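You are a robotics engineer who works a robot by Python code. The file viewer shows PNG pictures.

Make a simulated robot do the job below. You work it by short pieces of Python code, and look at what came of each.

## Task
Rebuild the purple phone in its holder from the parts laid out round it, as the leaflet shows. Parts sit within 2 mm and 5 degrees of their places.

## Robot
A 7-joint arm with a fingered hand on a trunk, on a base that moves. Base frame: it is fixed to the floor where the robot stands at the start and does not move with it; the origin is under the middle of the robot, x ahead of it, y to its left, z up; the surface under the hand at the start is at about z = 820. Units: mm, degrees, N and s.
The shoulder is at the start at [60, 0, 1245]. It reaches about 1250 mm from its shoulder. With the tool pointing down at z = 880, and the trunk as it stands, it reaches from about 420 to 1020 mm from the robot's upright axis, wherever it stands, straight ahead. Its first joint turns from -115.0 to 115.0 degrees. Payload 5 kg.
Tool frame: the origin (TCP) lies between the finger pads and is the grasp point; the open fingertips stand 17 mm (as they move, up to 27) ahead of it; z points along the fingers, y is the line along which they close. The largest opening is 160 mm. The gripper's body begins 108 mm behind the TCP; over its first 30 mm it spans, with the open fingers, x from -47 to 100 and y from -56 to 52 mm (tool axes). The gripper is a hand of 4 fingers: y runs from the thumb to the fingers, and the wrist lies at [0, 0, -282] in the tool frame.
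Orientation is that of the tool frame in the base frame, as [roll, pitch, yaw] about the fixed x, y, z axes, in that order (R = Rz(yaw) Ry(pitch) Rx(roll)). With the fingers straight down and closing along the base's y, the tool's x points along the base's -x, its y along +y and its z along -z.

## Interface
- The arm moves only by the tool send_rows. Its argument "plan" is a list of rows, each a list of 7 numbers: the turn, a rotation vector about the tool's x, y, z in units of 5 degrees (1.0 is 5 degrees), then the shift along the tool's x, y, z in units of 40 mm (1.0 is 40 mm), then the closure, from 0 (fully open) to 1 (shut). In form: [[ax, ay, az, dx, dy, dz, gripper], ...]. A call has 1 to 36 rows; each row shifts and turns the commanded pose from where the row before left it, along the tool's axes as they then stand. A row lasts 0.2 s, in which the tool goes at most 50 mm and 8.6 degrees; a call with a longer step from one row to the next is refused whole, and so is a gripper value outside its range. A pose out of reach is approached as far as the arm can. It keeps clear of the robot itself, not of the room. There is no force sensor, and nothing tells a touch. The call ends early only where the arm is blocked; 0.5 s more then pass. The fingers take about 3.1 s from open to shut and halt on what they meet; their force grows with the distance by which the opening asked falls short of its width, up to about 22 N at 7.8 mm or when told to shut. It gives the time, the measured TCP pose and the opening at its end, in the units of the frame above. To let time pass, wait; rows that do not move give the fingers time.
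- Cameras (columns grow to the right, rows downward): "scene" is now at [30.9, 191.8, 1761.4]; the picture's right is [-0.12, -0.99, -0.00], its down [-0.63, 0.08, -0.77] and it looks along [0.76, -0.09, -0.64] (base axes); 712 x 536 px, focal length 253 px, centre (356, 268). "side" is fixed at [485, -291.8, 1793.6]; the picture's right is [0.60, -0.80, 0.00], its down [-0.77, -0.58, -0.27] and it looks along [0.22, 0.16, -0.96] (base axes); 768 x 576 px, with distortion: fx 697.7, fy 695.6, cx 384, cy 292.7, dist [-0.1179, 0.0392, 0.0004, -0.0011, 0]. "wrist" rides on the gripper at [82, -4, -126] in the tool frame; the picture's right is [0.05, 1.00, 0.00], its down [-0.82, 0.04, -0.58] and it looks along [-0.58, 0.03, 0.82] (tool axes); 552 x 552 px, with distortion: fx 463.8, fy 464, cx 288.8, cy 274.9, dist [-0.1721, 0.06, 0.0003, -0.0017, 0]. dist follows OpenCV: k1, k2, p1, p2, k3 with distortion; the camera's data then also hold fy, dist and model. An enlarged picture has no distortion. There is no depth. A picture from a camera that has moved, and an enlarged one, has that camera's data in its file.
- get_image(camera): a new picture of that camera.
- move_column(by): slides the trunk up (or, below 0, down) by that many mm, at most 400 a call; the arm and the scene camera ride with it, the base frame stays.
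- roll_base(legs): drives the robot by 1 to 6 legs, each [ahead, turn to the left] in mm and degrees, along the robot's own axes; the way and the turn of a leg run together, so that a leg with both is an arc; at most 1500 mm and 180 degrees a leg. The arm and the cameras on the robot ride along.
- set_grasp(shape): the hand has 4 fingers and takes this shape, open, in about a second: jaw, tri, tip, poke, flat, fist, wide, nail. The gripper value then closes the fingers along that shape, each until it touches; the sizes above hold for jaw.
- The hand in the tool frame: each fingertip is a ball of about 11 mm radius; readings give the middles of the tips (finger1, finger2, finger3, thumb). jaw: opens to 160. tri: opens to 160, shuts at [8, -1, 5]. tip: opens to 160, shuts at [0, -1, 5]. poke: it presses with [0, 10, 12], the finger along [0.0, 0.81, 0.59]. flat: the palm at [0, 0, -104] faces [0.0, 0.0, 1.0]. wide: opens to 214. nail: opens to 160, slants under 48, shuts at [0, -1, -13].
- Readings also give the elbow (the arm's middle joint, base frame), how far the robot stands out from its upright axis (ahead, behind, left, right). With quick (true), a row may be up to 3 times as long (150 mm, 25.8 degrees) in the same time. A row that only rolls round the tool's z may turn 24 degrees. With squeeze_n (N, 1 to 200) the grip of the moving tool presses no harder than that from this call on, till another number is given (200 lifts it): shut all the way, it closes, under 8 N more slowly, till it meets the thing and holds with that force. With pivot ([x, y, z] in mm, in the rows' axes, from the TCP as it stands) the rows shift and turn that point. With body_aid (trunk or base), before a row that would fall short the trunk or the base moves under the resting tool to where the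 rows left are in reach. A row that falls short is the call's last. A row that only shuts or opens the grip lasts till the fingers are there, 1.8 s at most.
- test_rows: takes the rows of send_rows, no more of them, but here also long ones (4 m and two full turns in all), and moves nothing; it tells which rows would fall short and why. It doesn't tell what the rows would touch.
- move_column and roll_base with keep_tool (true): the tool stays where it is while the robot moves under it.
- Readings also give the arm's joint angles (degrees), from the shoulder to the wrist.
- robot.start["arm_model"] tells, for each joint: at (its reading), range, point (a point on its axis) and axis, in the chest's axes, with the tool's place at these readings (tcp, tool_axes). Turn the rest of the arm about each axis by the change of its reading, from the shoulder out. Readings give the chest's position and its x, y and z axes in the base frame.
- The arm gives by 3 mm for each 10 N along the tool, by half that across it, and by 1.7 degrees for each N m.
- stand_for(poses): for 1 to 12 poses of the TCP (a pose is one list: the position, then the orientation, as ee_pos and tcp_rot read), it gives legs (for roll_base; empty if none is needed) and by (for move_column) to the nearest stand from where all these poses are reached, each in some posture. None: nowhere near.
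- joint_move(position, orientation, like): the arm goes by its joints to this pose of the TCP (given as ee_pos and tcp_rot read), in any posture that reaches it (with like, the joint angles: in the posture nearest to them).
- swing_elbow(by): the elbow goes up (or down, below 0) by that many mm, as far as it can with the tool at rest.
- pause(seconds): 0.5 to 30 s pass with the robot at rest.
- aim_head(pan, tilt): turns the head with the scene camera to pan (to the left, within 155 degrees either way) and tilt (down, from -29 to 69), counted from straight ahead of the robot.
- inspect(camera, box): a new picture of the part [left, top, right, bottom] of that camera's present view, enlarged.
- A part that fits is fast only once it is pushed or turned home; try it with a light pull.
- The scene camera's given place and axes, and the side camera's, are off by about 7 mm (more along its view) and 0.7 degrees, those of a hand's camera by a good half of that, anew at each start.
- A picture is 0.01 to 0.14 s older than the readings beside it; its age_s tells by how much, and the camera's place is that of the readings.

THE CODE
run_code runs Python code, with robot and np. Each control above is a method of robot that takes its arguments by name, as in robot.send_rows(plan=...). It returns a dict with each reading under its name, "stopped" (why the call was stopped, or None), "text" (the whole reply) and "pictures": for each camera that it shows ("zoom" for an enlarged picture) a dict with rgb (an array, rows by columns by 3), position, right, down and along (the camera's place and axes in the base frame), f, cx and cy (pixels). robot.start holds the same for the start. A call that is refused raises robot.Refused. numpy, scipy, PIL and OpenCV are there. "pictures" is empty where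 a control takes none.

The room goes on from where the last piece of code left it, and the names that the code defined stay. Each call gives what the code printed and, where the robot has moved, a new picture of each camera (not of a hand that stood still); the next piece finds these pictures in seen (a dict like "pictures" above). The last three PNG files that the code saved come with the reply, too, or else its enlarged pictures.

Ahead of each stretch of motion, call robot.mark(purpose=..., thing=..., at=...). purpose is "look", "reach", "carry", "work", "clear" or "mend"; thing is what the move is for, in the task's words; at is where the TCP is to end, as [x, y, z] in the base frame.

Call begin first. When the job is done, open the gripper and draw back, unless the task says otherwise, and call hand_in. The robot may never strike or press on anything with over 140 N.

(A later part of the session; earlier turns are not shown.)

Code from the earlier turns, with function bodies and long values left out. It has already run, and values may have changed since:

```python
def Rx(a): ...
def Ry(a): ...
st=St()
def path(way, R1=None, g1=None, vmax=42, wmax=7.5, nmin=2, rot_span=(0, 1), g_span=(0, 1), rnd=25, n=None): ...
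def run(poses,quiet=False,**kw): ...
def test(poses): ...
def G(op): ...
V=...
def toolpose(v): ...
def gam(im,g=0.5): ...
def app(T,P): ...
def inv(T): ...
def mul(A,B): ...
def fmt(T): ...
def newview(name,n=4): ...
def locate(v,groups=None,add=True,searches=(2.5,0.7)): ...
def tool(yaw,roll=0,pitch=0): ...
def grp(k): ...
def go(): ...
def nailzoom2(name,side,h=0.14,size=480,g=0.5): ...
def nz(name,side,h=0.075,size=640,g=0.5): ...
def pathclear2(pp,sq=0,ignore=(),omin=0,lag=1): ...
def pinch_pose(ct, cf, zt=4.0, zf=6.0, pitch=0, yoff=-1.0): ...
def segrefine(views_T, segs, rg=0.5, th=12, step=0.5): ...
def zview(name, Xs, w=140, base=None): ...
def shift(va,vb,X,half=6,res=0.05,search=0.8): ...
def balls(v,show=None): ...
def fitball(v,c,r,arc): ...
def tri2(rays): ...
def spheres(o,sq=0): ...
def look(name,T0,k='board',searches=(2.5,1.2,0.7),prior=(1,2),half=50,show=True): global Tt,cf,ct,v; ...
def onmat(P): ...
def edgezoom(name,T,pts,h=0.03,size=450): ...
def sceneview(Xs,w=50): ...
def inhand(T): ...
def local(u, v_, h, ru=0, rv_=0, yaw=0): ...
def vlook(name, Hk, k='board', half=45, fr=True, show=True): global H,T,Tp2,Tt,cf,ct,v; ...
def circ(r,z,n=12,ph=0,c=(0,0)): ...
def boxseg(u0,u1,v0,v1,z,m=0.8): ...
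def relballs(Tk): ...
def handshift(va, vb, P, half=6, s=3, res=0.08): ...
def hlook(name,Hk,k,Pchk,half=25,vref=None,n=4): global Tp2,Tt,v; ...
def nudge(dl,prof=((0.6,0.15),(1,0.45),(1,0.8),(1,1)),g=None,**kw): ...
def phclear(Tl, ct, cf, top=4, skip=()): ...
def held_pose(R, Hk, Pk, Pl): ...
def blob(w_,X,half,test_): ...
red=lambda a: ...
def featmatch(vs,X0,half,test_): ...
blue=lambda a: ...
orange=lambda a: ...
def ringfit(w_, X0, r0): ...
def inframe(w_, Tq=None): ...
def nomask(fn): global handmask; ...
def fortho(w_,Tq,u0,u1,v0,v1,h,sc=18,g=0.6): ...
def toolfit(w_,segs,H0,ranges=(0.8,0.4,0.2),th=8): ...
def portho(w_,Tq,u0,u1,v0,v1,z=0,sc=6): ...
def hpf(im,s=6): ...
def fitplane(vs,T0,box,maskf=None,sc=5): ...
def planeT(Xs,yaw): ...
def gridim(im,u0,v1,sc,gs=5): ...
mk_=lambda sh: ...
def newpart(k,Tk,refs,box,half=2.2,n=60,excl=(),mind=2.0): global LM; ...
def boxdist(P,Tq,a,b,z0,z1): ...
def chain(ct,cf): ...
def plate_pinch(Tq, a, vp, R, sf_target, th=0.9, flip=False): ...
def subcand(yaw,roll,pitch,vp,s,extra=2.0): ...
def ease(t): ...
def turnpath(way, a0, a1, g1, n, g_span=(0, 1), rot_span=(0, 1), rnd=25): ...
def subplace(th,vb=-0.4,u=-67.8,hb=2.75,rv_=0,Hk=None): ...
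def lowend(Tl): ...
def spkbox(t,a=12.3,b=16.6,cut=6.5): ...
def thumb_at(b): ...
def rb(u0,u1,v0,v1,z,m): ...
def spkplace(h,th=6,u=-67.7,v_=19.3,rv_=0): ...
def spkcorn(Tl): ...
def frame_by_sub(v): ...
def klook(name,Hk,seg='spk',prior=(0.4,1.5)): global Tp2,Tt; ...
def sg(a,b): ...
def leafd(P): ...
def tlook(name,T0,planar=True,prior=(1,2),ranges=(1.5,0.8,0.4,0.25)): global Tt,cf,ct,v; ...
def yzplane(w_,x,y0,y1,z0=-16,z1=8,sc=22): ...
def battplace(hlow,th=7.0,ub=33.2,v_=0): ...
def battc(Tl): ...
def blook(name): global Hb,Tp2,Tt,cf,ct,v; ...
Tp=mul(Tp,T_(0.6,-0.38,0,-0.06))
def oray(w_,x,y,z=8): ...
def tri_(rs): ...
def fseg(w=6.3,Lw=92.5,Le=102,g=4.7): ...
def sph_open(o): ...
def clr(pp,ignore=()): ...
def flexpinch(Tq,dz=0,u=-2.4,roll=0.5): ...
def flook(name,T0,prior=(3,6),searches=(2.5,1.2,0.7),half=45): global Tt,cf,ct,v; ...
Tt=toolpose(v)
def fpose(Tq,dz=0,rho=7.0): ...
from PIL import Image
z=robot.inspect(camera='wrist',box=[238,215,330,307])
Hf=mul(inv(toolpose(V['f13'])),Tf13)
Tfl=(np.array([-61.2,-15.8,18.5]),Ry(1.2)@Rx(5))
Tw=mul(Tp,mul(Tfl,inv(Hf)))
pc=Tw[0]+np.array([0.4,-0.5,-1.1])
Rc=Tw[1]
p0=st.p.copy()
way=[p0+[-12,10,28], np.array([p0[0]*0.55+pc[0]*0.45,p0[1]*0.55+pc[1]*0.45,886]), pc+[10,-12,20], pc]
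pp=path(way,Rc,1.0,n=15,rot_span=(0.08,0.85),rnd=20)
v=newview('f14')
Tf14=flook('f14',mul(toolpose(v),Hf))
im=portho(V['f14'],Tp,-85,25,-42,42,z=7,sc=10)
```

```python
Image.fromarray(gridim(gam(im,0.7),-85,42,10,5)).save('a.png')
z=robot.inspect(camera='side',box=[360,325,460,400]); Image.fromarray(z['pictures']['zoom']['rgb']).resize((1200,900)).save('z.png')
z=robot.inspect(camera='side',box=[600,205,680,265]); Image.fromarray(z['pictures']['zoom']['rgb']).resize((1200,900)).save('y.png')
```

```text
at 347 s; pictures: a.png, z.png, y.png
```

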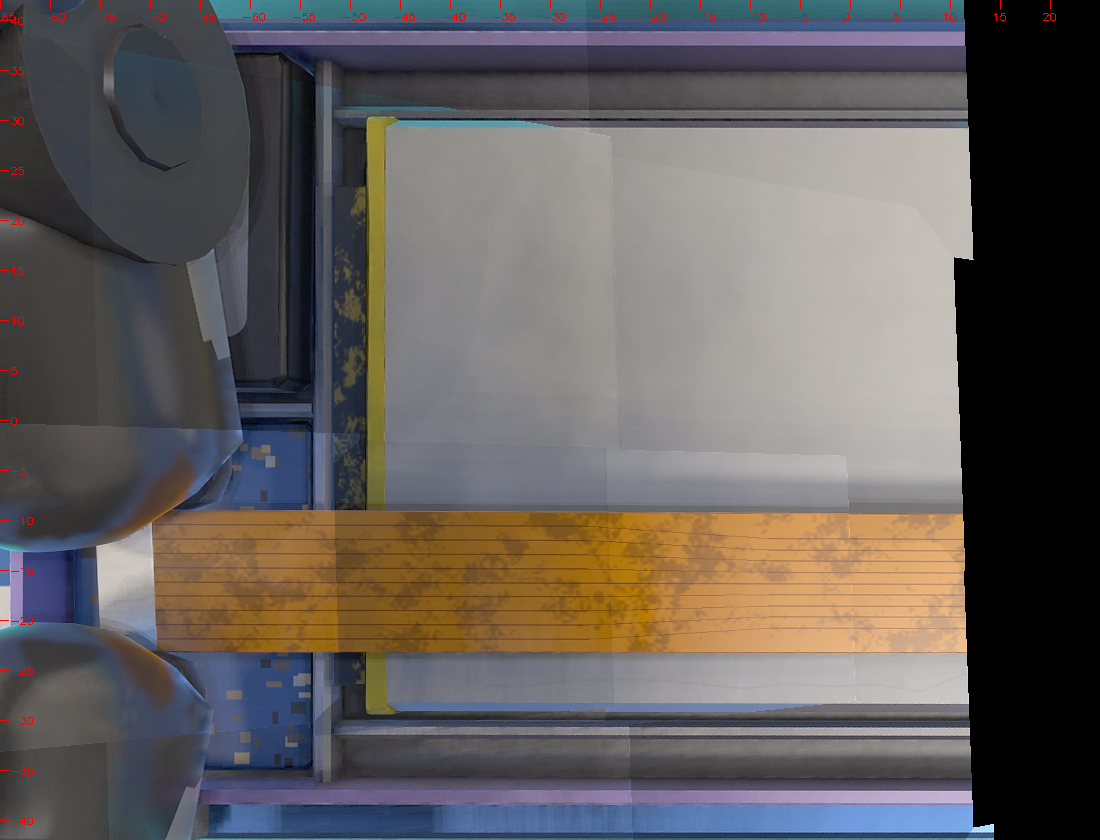

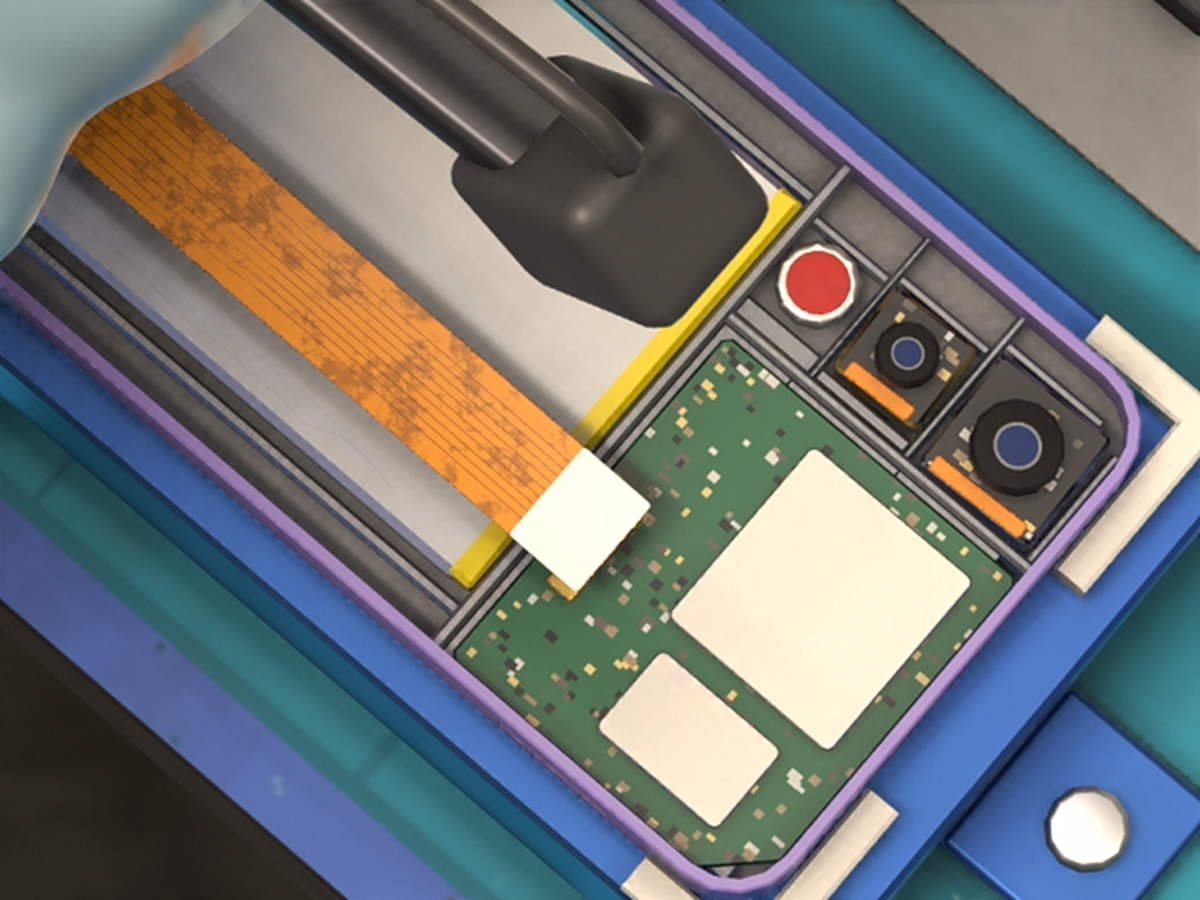

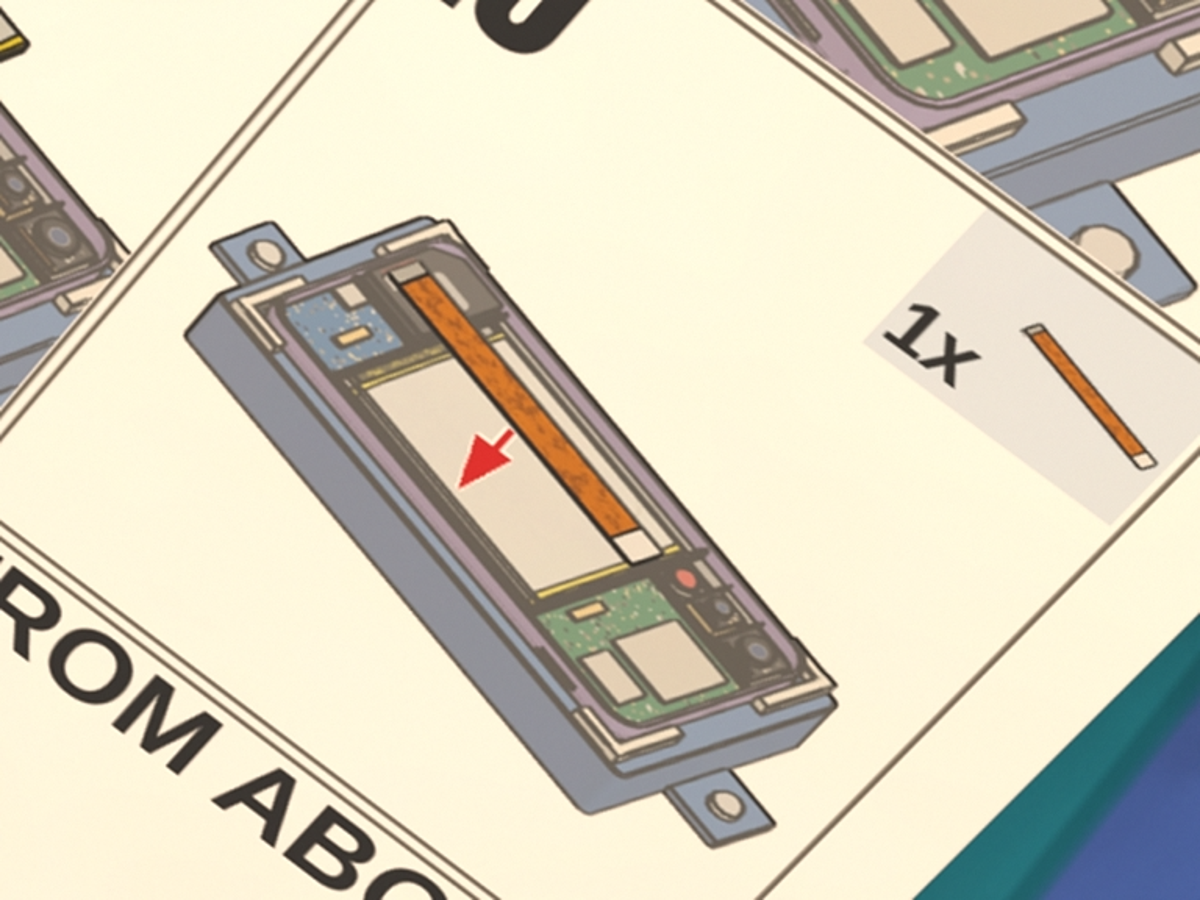

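```python
p0=st.p.copy()
pp=[(p0+[0,0,-h],st.R,1.0) for h in (1.5,4,6,7.1,7.4)]
r=run(pp)
v=newview('f15'); locate(v)
Tf15=flook('f15',mul(toolpose(v),mul(inv(toolpose(V['f14'])),Tf14)))
print('in phone',fmt(mul(inv(Tp),Tf15)))
z=robot.inspect(camera='side',box=[380,345,440,390]); Image.fromarray(z['pictures']['zoom']['rgb']).resize((1000,750)).save('z.png')
```

```text
t 348.1 stop None pos [ 630.8 -121.5  854.3] d [-0.46  0.56  0.95] drot [-0.09 -0.07 -0.12] open 5.6 
 tips [[29.6, 113.5, -6.6], [0.0, 12.9, -12.0], [-30.3, 108.0, -1.9], [0.6, -15.5, -13.0]] J [-21.2, 58.0, -43.4, 113.2, 67.2, 41.6, 117.6]
  n=25 good=18 med=0.087 sd [0.04 0.03 0.06 0.02 0.02 0.01]
  f15 tool [ 631.34 -121.86  855.56] | -meas [ 0.54 -0.36  1.26] [-0.08  0.   -0.03] | -cmd [0.08 0.2  2.21] [-0.18 -0.07 -0.14]
  n=25 good=18 med=0.087 sd [0.04 0.03 0.07 0.02 0.02 0.01]
  f15 tool [ 631.35 -121.87  855.55] | -meas [ 0.55 -0.37  1.25] [-0.08  0.   -0.03] | -cmd [0.09 0.19 2.21] [-0.17 -0.07 -0.14]
  thumb [  0.   -16.3  -13.21] read [  0.6 -15.5 -13. ] finger [  0.    13.42 -11.8 ] read [  0.   12.9 -12. ]
  n=40 good=39 med=0.036 sd [0.02 0.07 0.08 0.2  0.55 0.03]
flex [ 632.25 -124.52  858.4 ] rpy [  2.93   0.84 -94.11] tool in part [-2.54 -1.24 -2.82] rpy [175.88   1.15  -0.57]
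balls in part [-2.13 15.96  9.18] [ -2.41 -13.78   9.92]
in phone [-60.92 -15.15  12.22] rpy [ 2.93  0.84 -0.2 ]
at 348 s; pictures: scene, wrist, side, a.png, z.png
```

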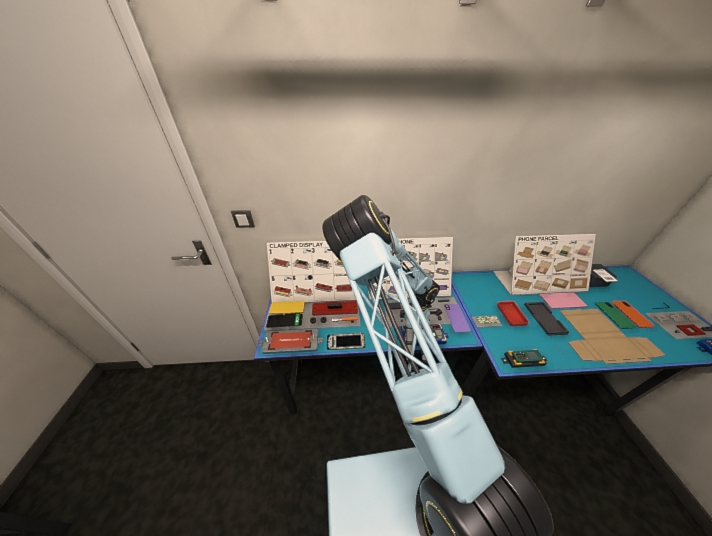

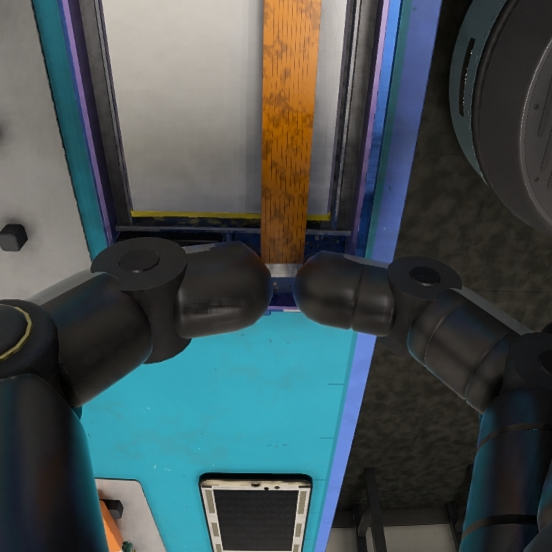

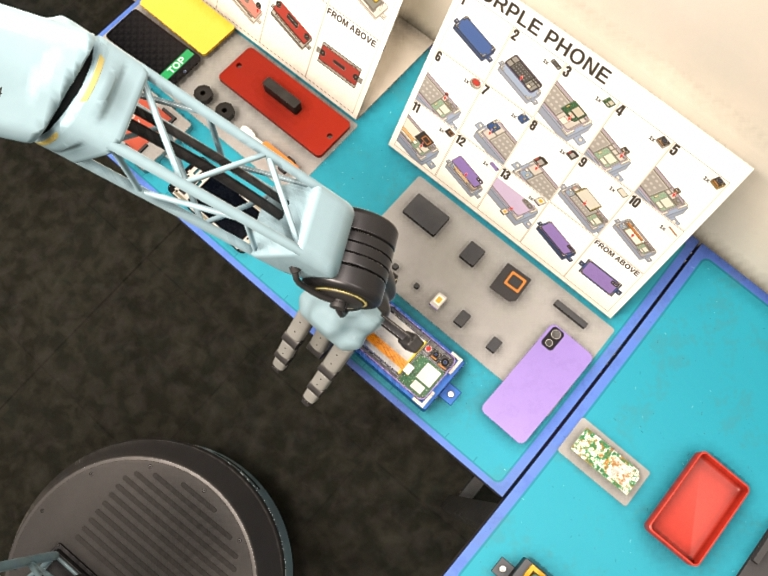

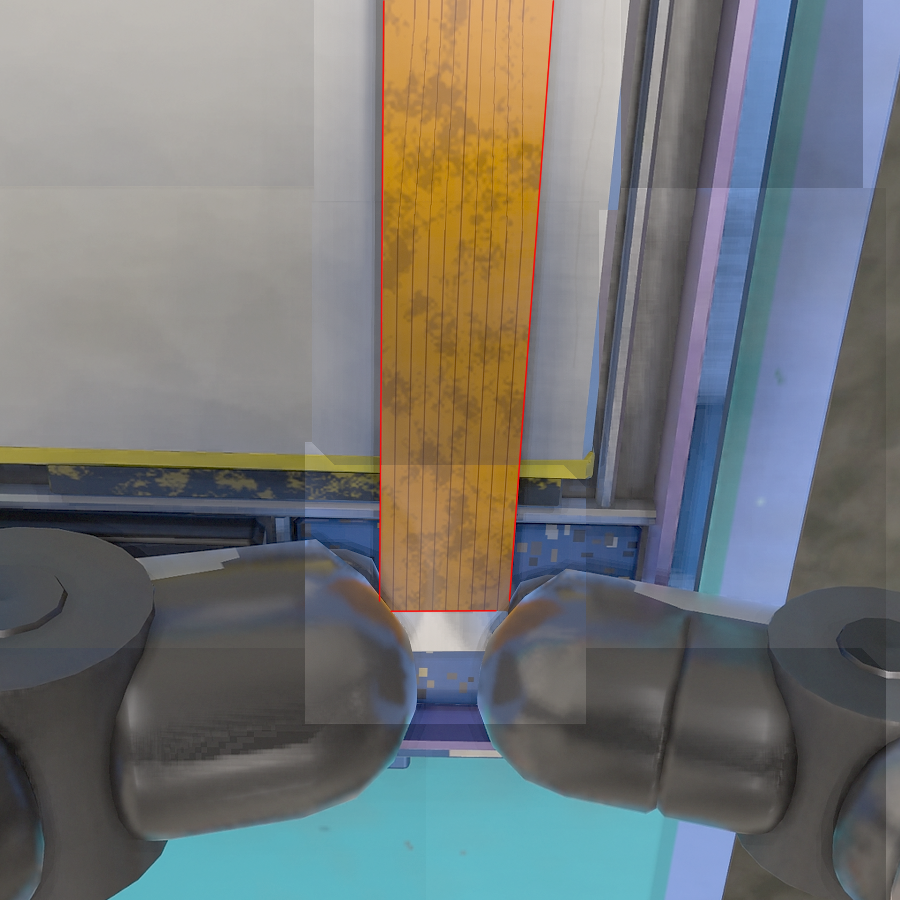

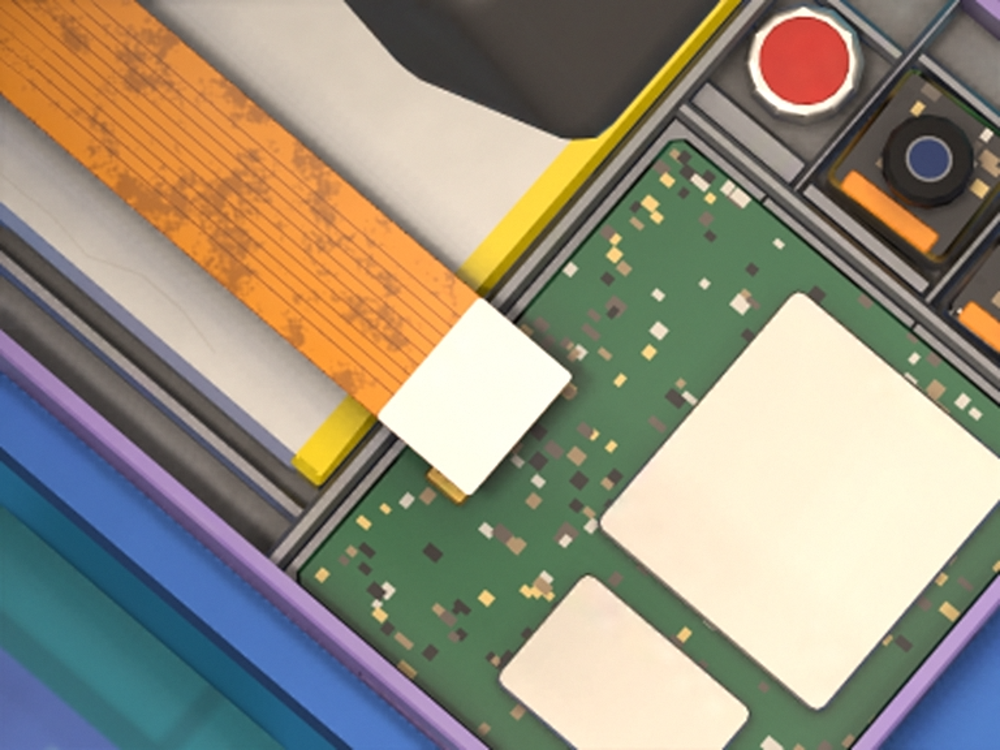

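```python
dR=Tp[1]@Ry(1.2)@Tp[1].T
R1=dR@st.R
p1=st.p+Tp[1]@np.array([-0.2,-0.55,-0.7])
pp=path([p1],R1,1.0,n=4)
r=run(pp)
v=newview('f16'); locate(v)
Tf16=flook('f16',mul(toolpose(v),mul(inv(toolpose(V['f15'])),Tf15)))
print('in phone',fmt(mul(inv(Tp),Tf16)))
z=robot.inspect(camera='side',box=[380,345,440,390]); Image.fromarray(z['pictures']['zoom']['rgb']).resize((1000,750)).save('z.png')
```

```text
t 349.2 stop None pos [ 630.4 -122.6  854.2] d [-0.33 -0.78  1.55] drot [ 0.1  -0.2  -0.12] open 5.6 
 tips [[29.6, 113.5, -6.6], [0.0, 12.9, -12.0], [-30.3, 108.0, -1.9], [0.6, -15.5, -13.0]] J [-20.0, 57.8, -42.7, 113.1, 67.6, 42.3, 116.6]
  n=24 good=17 med=0.082 sd [0.07 0.05 0.1  0.02 0.02 0.02]
  f16 tool [ 630.76 -121.77  854.88] | -meas [0.36 0.83 0.68] [-0.14  0.06 -0.03] | -cmd [0.04 0.06 2.23] [-0.05 -0.13 -0.16]
  n=24 good=16 med=0.083 sd [0.07 0.05 0.1  0.02 0.02 0.02]
  f16 tool [ 630.78 -121.78  854.9 ] | -meas [0.38 0.82 0.7 ] [-0.15  0.07 -0.03] | -cmd [0.05 0.05 2.25] [-0.05 -0.13 -0.15]
  thumb [  0.   -16.31 -13.1 ] read [  0.6 -15.5 -13. ] finger [  0.    13.4  -11.83] read [  0.   12.9 -12. ]
  n=40 good=40 med=0.037 sd [0.02 0.08 0.09 0.19 0.5  0.03]
flex [ 631.73 -124.5   857.79] rpy [  2.65   0.34 -94.09] tool in part [-2.63 -1.28 -2.85] rpy [176.2    2.98  -0.69]
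balls in part [-1.8  15.85  9.13] [ -2.12 -13.87   9.83]
in phone [-60.91 -15.67  11.61] rpy [ 2.65  0.34 -0.18]
at 349 s; pictures: scene, wrist, side, a.png, z.png
```

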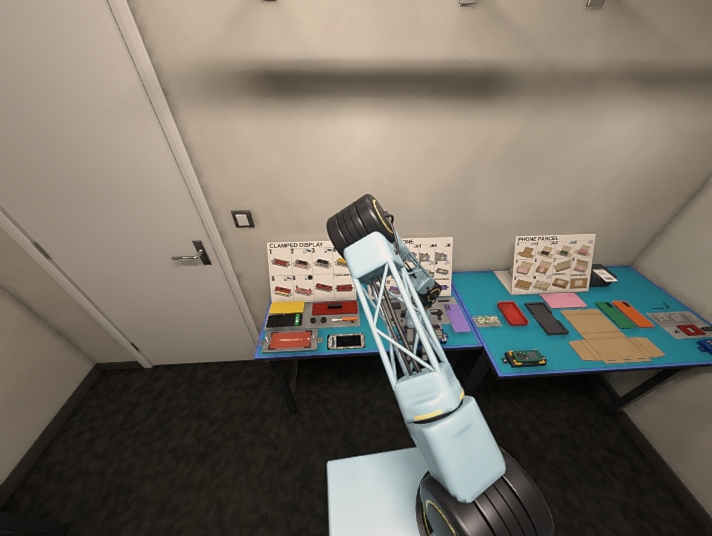

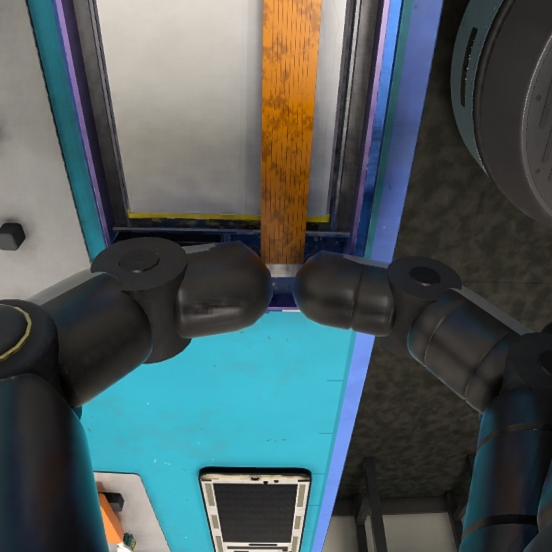

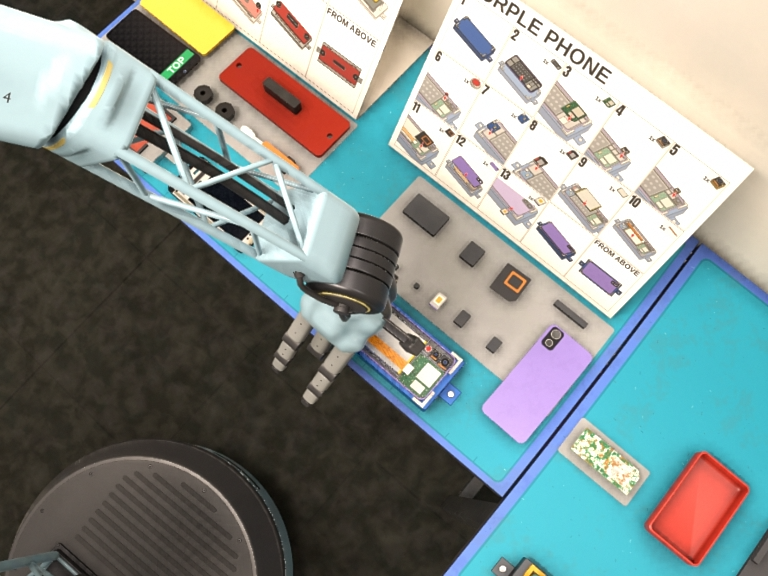

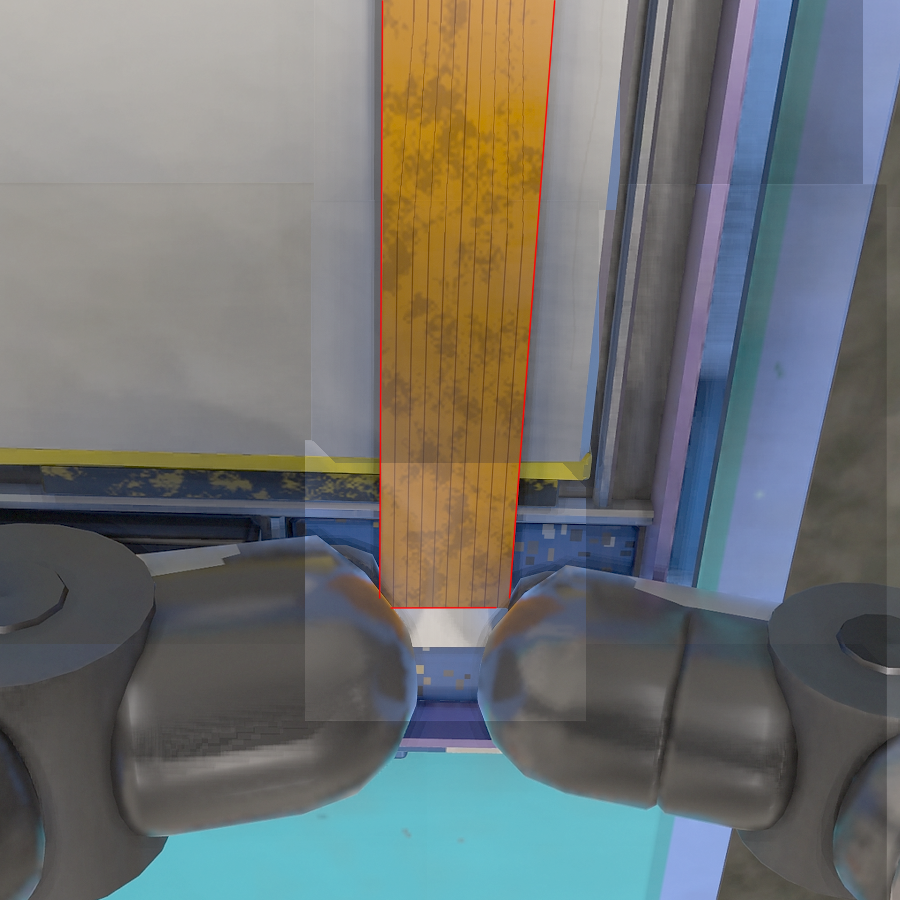

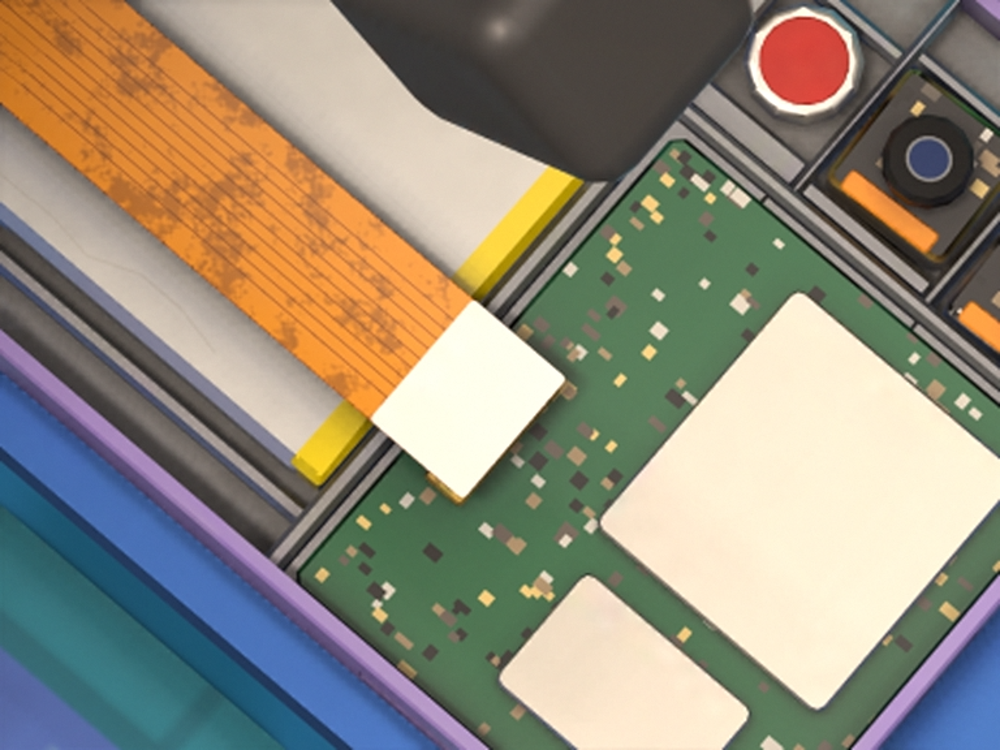

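```python
robot.mark(purpose='clear',thing='flex cable',at=[float(x) for x in st.p+[0,0,20]])
pp=[(st.p,st.R,g) for g in (G(4),G(7),G(10),G(10))]
r=run(pp)
v=newview('f17'); locate(v)
Tf17=flook('f17',mul(Tp,(np.array([-61,-15.7,8.0]),np.eye(3))))
print('in phone',fmt(mul(inv(Tp),Tf17)))
z=robot.inspect(camera='side',box=[380,345,440,390]); Image.fromarray(z['pictures']['zoom']['rgb']).resize((1000,750)).save('z.png')
```

```text
t 350.7 stop None pos [ 630.4 -122.4  854.3] d [-0.33 -0.58  1.65] drot [ 0.1  -0.2  -0.12] open 10.2 
 tips [[30.5, 122.8, -13.0], [-0.7, 15.2, -12.2], [-30.5, 123.6, -13.1], [0.6, -18.3, -14.1]] J [-20.0, 57.8, -42.7, 113.1, 67.6, 42.3, 116.6]
  n=24 good=16 med=0.097 sd [0.08 0.05 0.11 0.03 0.02 0.02]
  f17 tool [ 630.86 -121.4   854.81] | -meas [0.46 1.   0.51] [-0.09  0.06 -0.02] | -cmd [0.13 0.42 2.17] [ 0.   -0.14 -0.15]
  n=24 good=17 med=0.099 sd [0.08 0.05 0.11 0.03 0.02 0.02]
  f17 tool [ 630.87 -121.4   854.83] | -meas [0.47 1.   0.53] [-0.1   0.06 -0.02] | -cmd [0.14 0.43 2.18] [-0.   -0.13 -0.14]
  thumb [  0.   -18.39 -13.47] read [  0.6 -18.3 -14.1] finger [  0.    15.76 -11.4 ] read [ -0.7  15.2 -12.2]
  n=40 good=40 med=0.031 sd [0.02 0.08 0.09 0.19 0.48 0.03]
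flex [ 631.63 -124.15  855.73] rpy [  0.26  -0.24 -94.22] tool in part [-2.7  -0.96 -0.89] rpy [178.58   3.63  -0.42]
balls in part [-1.73 17.75 12.1 ] [ -2.06 -16.44  10.88]
in phone [-61.25 -15.8    9.55] rpy [ 0.26 -0.24 -0.31]
at 351 s; pictures: scene, wrist, side, a.png, z.png
```

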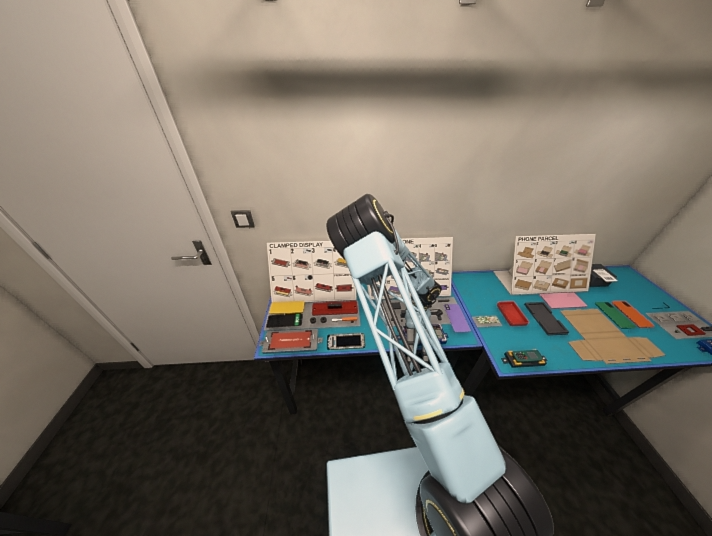

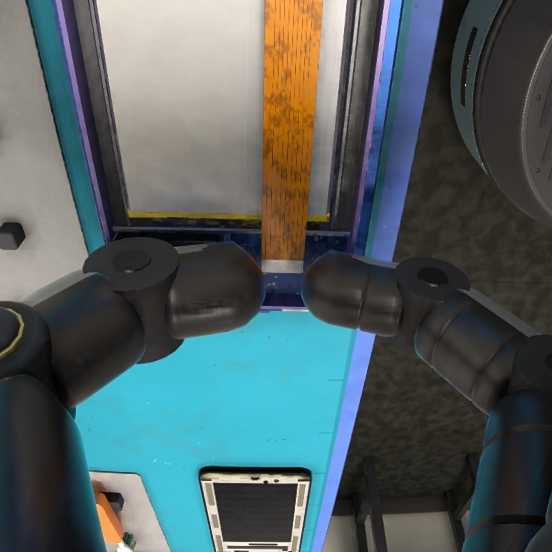

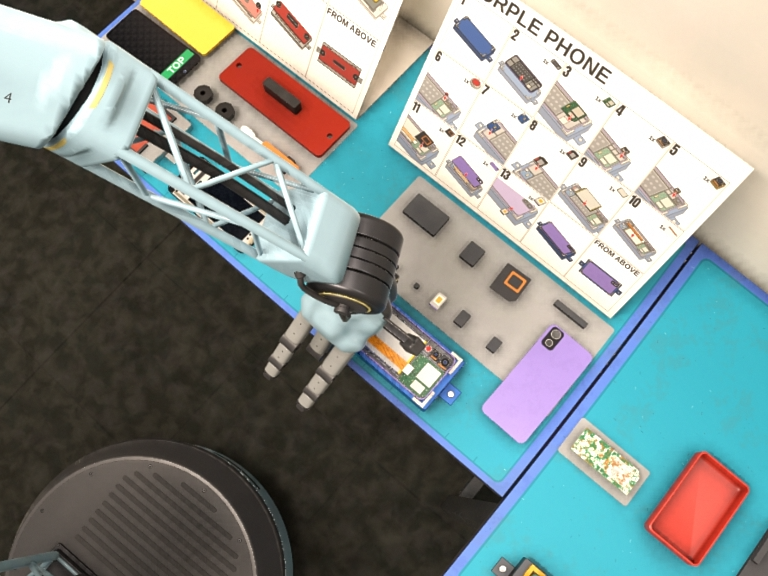

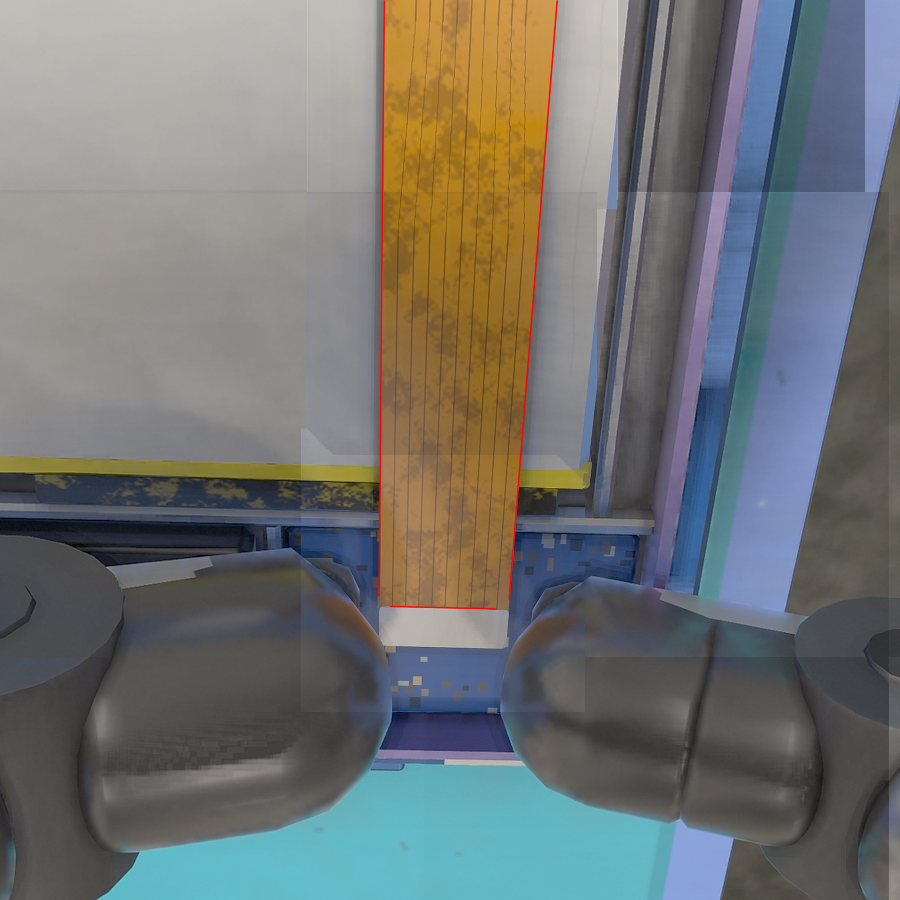

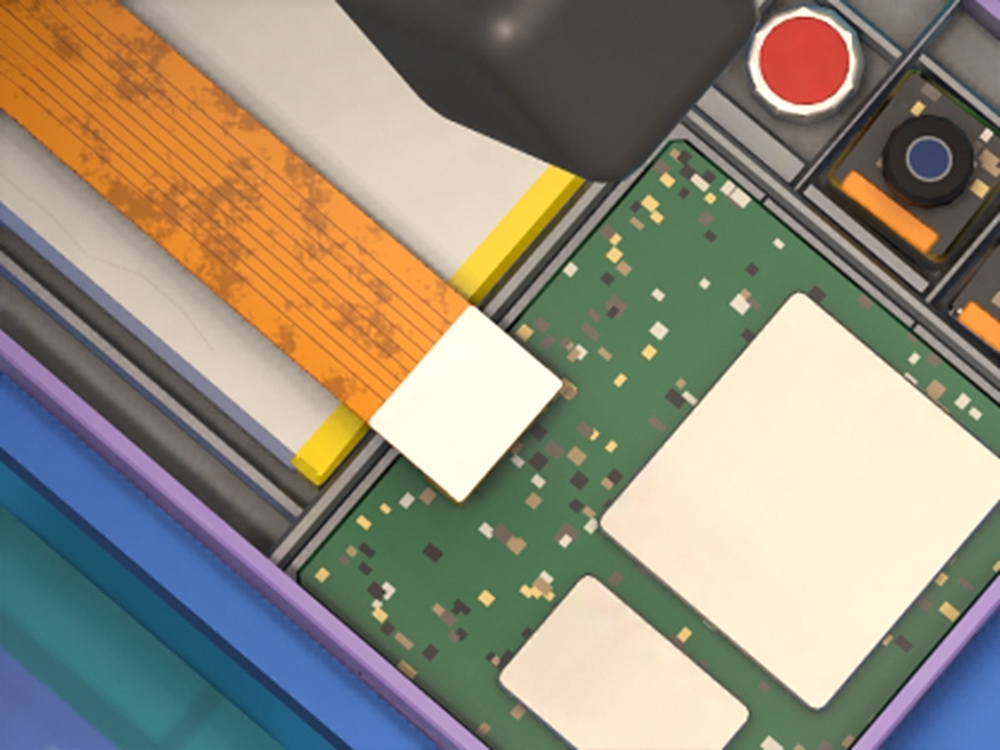

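```python
Tfl_rest=mul(inv(Tp),Tf17)
cen=app(Tp,np.array([-10.2,-16.0,9.55+17+7]))
robot.mark(purpose='reach',thing='flex cable plugs',at=[float(x) for x in cen+[0,0,-7]])
R1=tool(-184.2,-0.9,0)
print(fmt((cen,R1)), (Tp[1].T@R1).round(3))
p0=st.p.copy()
pc=cen+np.array([0.3,-0.4,-1.1])
pp=path([p0+[0,0,22],(p0+pc)/2*[1,1,0]+[0,0,896],pc+[0,0,14],pc],R1,G(79),n=16,rot_span=(0.15,0.92),g_span=(0.22,0.7),rnd=12)
for q in pp: print((q[0]-[0,0,846.18]).round(0),round(160*(1-q[2])),end=' | ')
t=test(pp)
```

```text
[ 627.94 -175.07  879.73] rpy [-179.1    0.    -4.2] [[ 0.005  1.    -0.016]
 [ 1.    -0.005  0.   ]
 [ 0.    -0.016 -1.   ]]
[ 631. -122.    7.] 10 | [ 631. -122.   10.] 10 | [ 631. -122.   15.] 10 | [ 631. -122.   21.] 14 | [ 631. -124.   27.] 23 | [ 630. -129.   34.] 32 | [ 630. -135.   39.] 41 | [ 630. -142.   44.] 50 | [ 629. -150.   48.] 59 | [ 629. -158.   49.] 68 | [ 629. -165.   48.] 77 | [ 628. -172.   46.] 79 | [ 628. -175.   41.] 79 | [ 628. -175.   36.] 79 | [ 628. -175.   33.] 79 | [ 628. -175.   32.] 79 | every row is in reach
fingertips at the last pose, as now bent (base frame): [[649.0, -300.0, 891.0], [627.0, -191.0, 892.0], [589.0, -296.0, 891.0], [629.0, -158.0, 894.0]]
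at 351 s; pictures: scene, wrist, side
```

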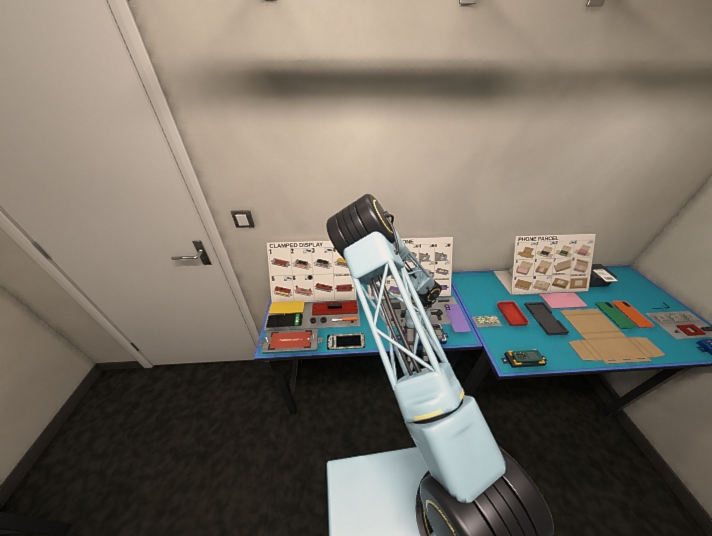

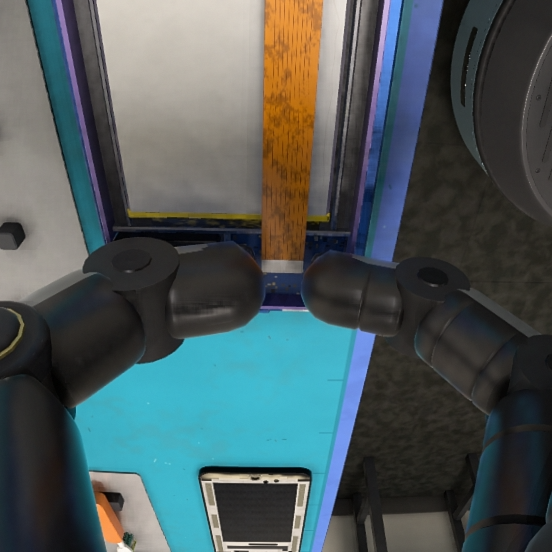

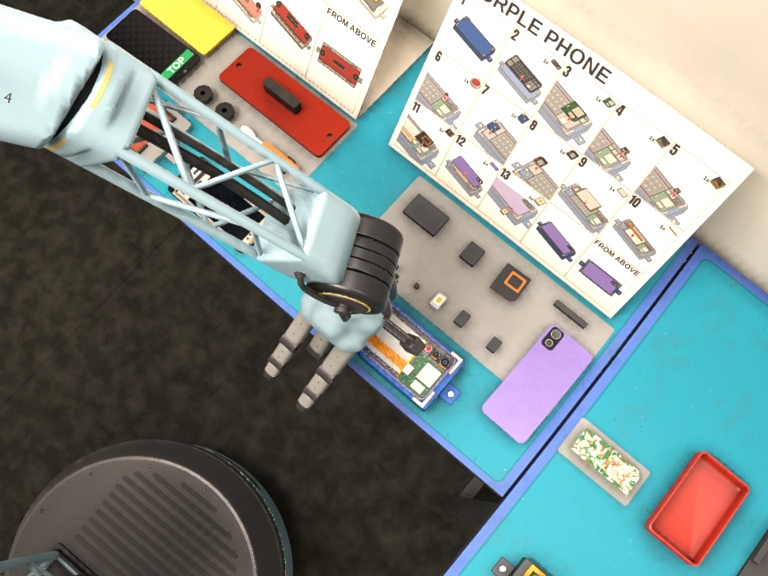

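```python
R1=tool(-184.2,0,0)
pp=path([p0+[0,0,22],(p0+pc)/2*[1,1,0]+[0,0,896],pc+[0,0,14],pc],R1,G(79),n=16,rot_span=(0.12,0.92),g_span=(0.22,0.7),rnd=12)
r=run(pp,squeeze_n=200)
v=newview('f18'); locate(v)
Tf18=flook('f18',Tf17,half=70)
print('in phone',fmt(mul(inv(Tp),Tf18)))
Tt=toolpose(V['f18'])
for k in (1,3): print(app(mul(inv(Tp),Tt),np.array(r['fingertips'][k])).round(1))
```

```text
Traceback (most recent call last):
  File "code291", line 3, in <module>
    r=run(pp,squeeze_n=200)
  File "code9", line 52, in run
    r=robot.send_rows(plan=rows_from(ch,st.p,st.R),**kw)
Refused: row 7 steps farther than a row can; nothing moved
at 351 s; pictures: scene, wrist, side
```

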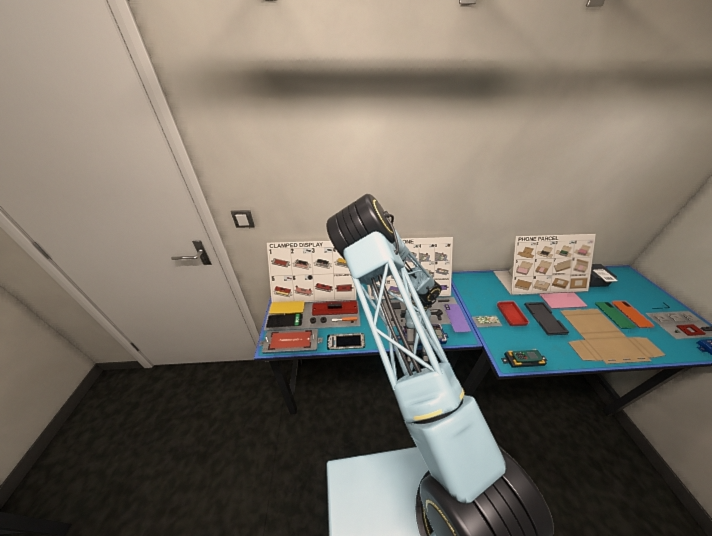

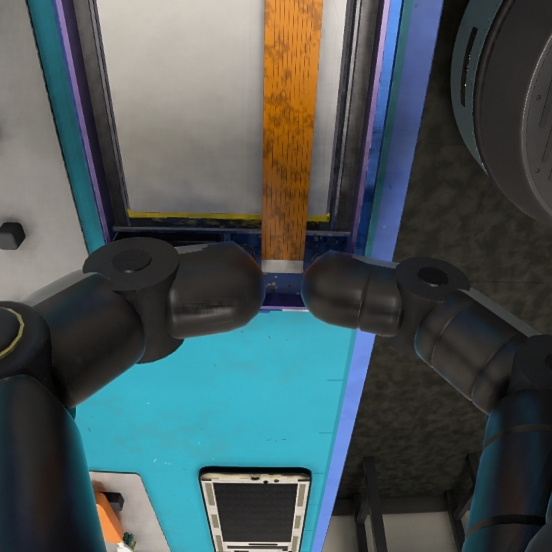

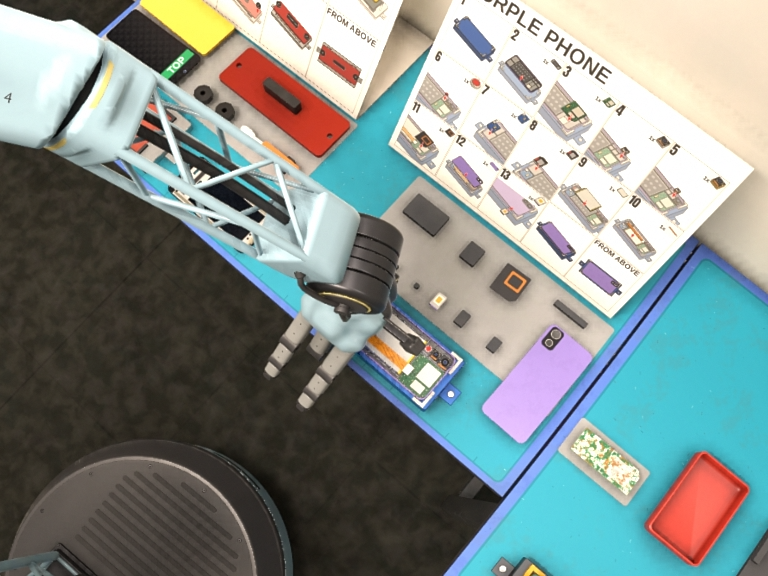

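```python
def maxstep(pp):
    from scipy.spatial.transform import Rotation as Ro
    P=[(st.p,st.R)]+[(q[0],q[1]) for q in pp]
    return max(np.linalg.norm(b[0]-a[0]) for a,b in zip(P,P[1:])), max(np.degrees(Ro.from_matrix(a[1].T@b[1]).magnitude()) for a,b in zip(P,P[1:]))
for n in range(17,26):
    pp=path([p0+[0,0,22],(p0+pc)/2*[1,1,0]+[0,0,896],pc+[0,0,14],pc],R1,G(79),n=n,rot_span=(0.1,0.95),g_span=(0.22,0.7),rnd=12)
    if maxstep(pp)[1]<8.5: break
print(n,maxstep(pp))
from scipy.spatial.transform import Rotation as Ro
print([(round(q[0][2]-846.18),round(np.degrees(Ro.from_matrix(st.R.T@q[1]).magnitude()))) for q in pp])
r=run(pp,squeeze_n=200)
v=newview('f18'); locate(v)
Tf18=flook('f18',Tf17,half=70)
print('in phone',fmt(mul(inv(Tp),Tf18)))
Tt=toolpose(V['f18'])
for k in (1,3): print(app(mul(inv(Tp),Tt),np.array(r['fingertips'][k])).round(1))
```

```text
19 (np.float64(7.235858727164353), np.float64(8.347932734461269))
[(7, 0), (9, 0), (13, 1), (17, 4), (22, 9), (28, 15), (33, 21), (38, 29), (42, 37), (46, 45), (48, 54), (49, 62), (48, 69), (46, 76), (43, 82), (39, 86), (35, 89), (33, 90), (32, 90)]
t 354.9 stop None pos [ 628.9 -175.6  880.5] d [ 0.66 -0.13  1.87] drot [ 0.31  0.08 -0.  ] open 79.6 
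 tips [[29.6, 123.8, -13.8], [1.0, 50.2, 5.9], [-29.4, 124.5, -14.6], [-0.8, -54.1, 4.2]] J [-5.6, 48.7, -28.6, 113.2, 46.2, 30.2, 37.9]
  n=6 good=4 med=0.088 sd [0.07 0.1  0.26 0.07 0.06 0.04]
  f18 tool [ 628.33 -175.57  880.02] | -meas [-0.57  0.03 -0.48] [-0.03 -0.3  -0.08] | -cmd [ 0.09 -0.1   1.39] [ 0.28 -0.23 -0.08]
  n=6 good=4 med=0.076 sd [0.07 0.1  0.25 0.07 0.06 0.04]
  f18 tool [ 628.33 -175.57  879.95] | -meas [-0.57  0.03 -0.55] [-0.02 -0.32 -0.07] | -cmd [ 0.08 -0.1   1.32] [ 0.29 -0.24 -0.07]
  thumb [  0.   -52.87   4.05] read [ -0.8 -54.1   4.2] finger [ 0.   50.23  7.48] read [ 1.  50.2  5.9]
  n=37 good=35 med=0.032 sd [0.06 0.02 0.11 0.27 0.48 0.15]
flex [ 631.28 -124.18  854.94] rpy [  0.13  -0.13 -94.29] tool in part [51.52  0.96 24.89] rpy [-179.57   -0.08   90.02]
balls in part [-1.38  0.94 21.24] [101.69   0.99  17.03]
in phone [-61.19 -16.14   8.76] rpy [ 0.13 -0.13 -0.38]
[ 40.4 -14.9  27.6]
[-63.9 -16.   29.9]
at 355 s; pictures: scene, wrist, side, a.png
```

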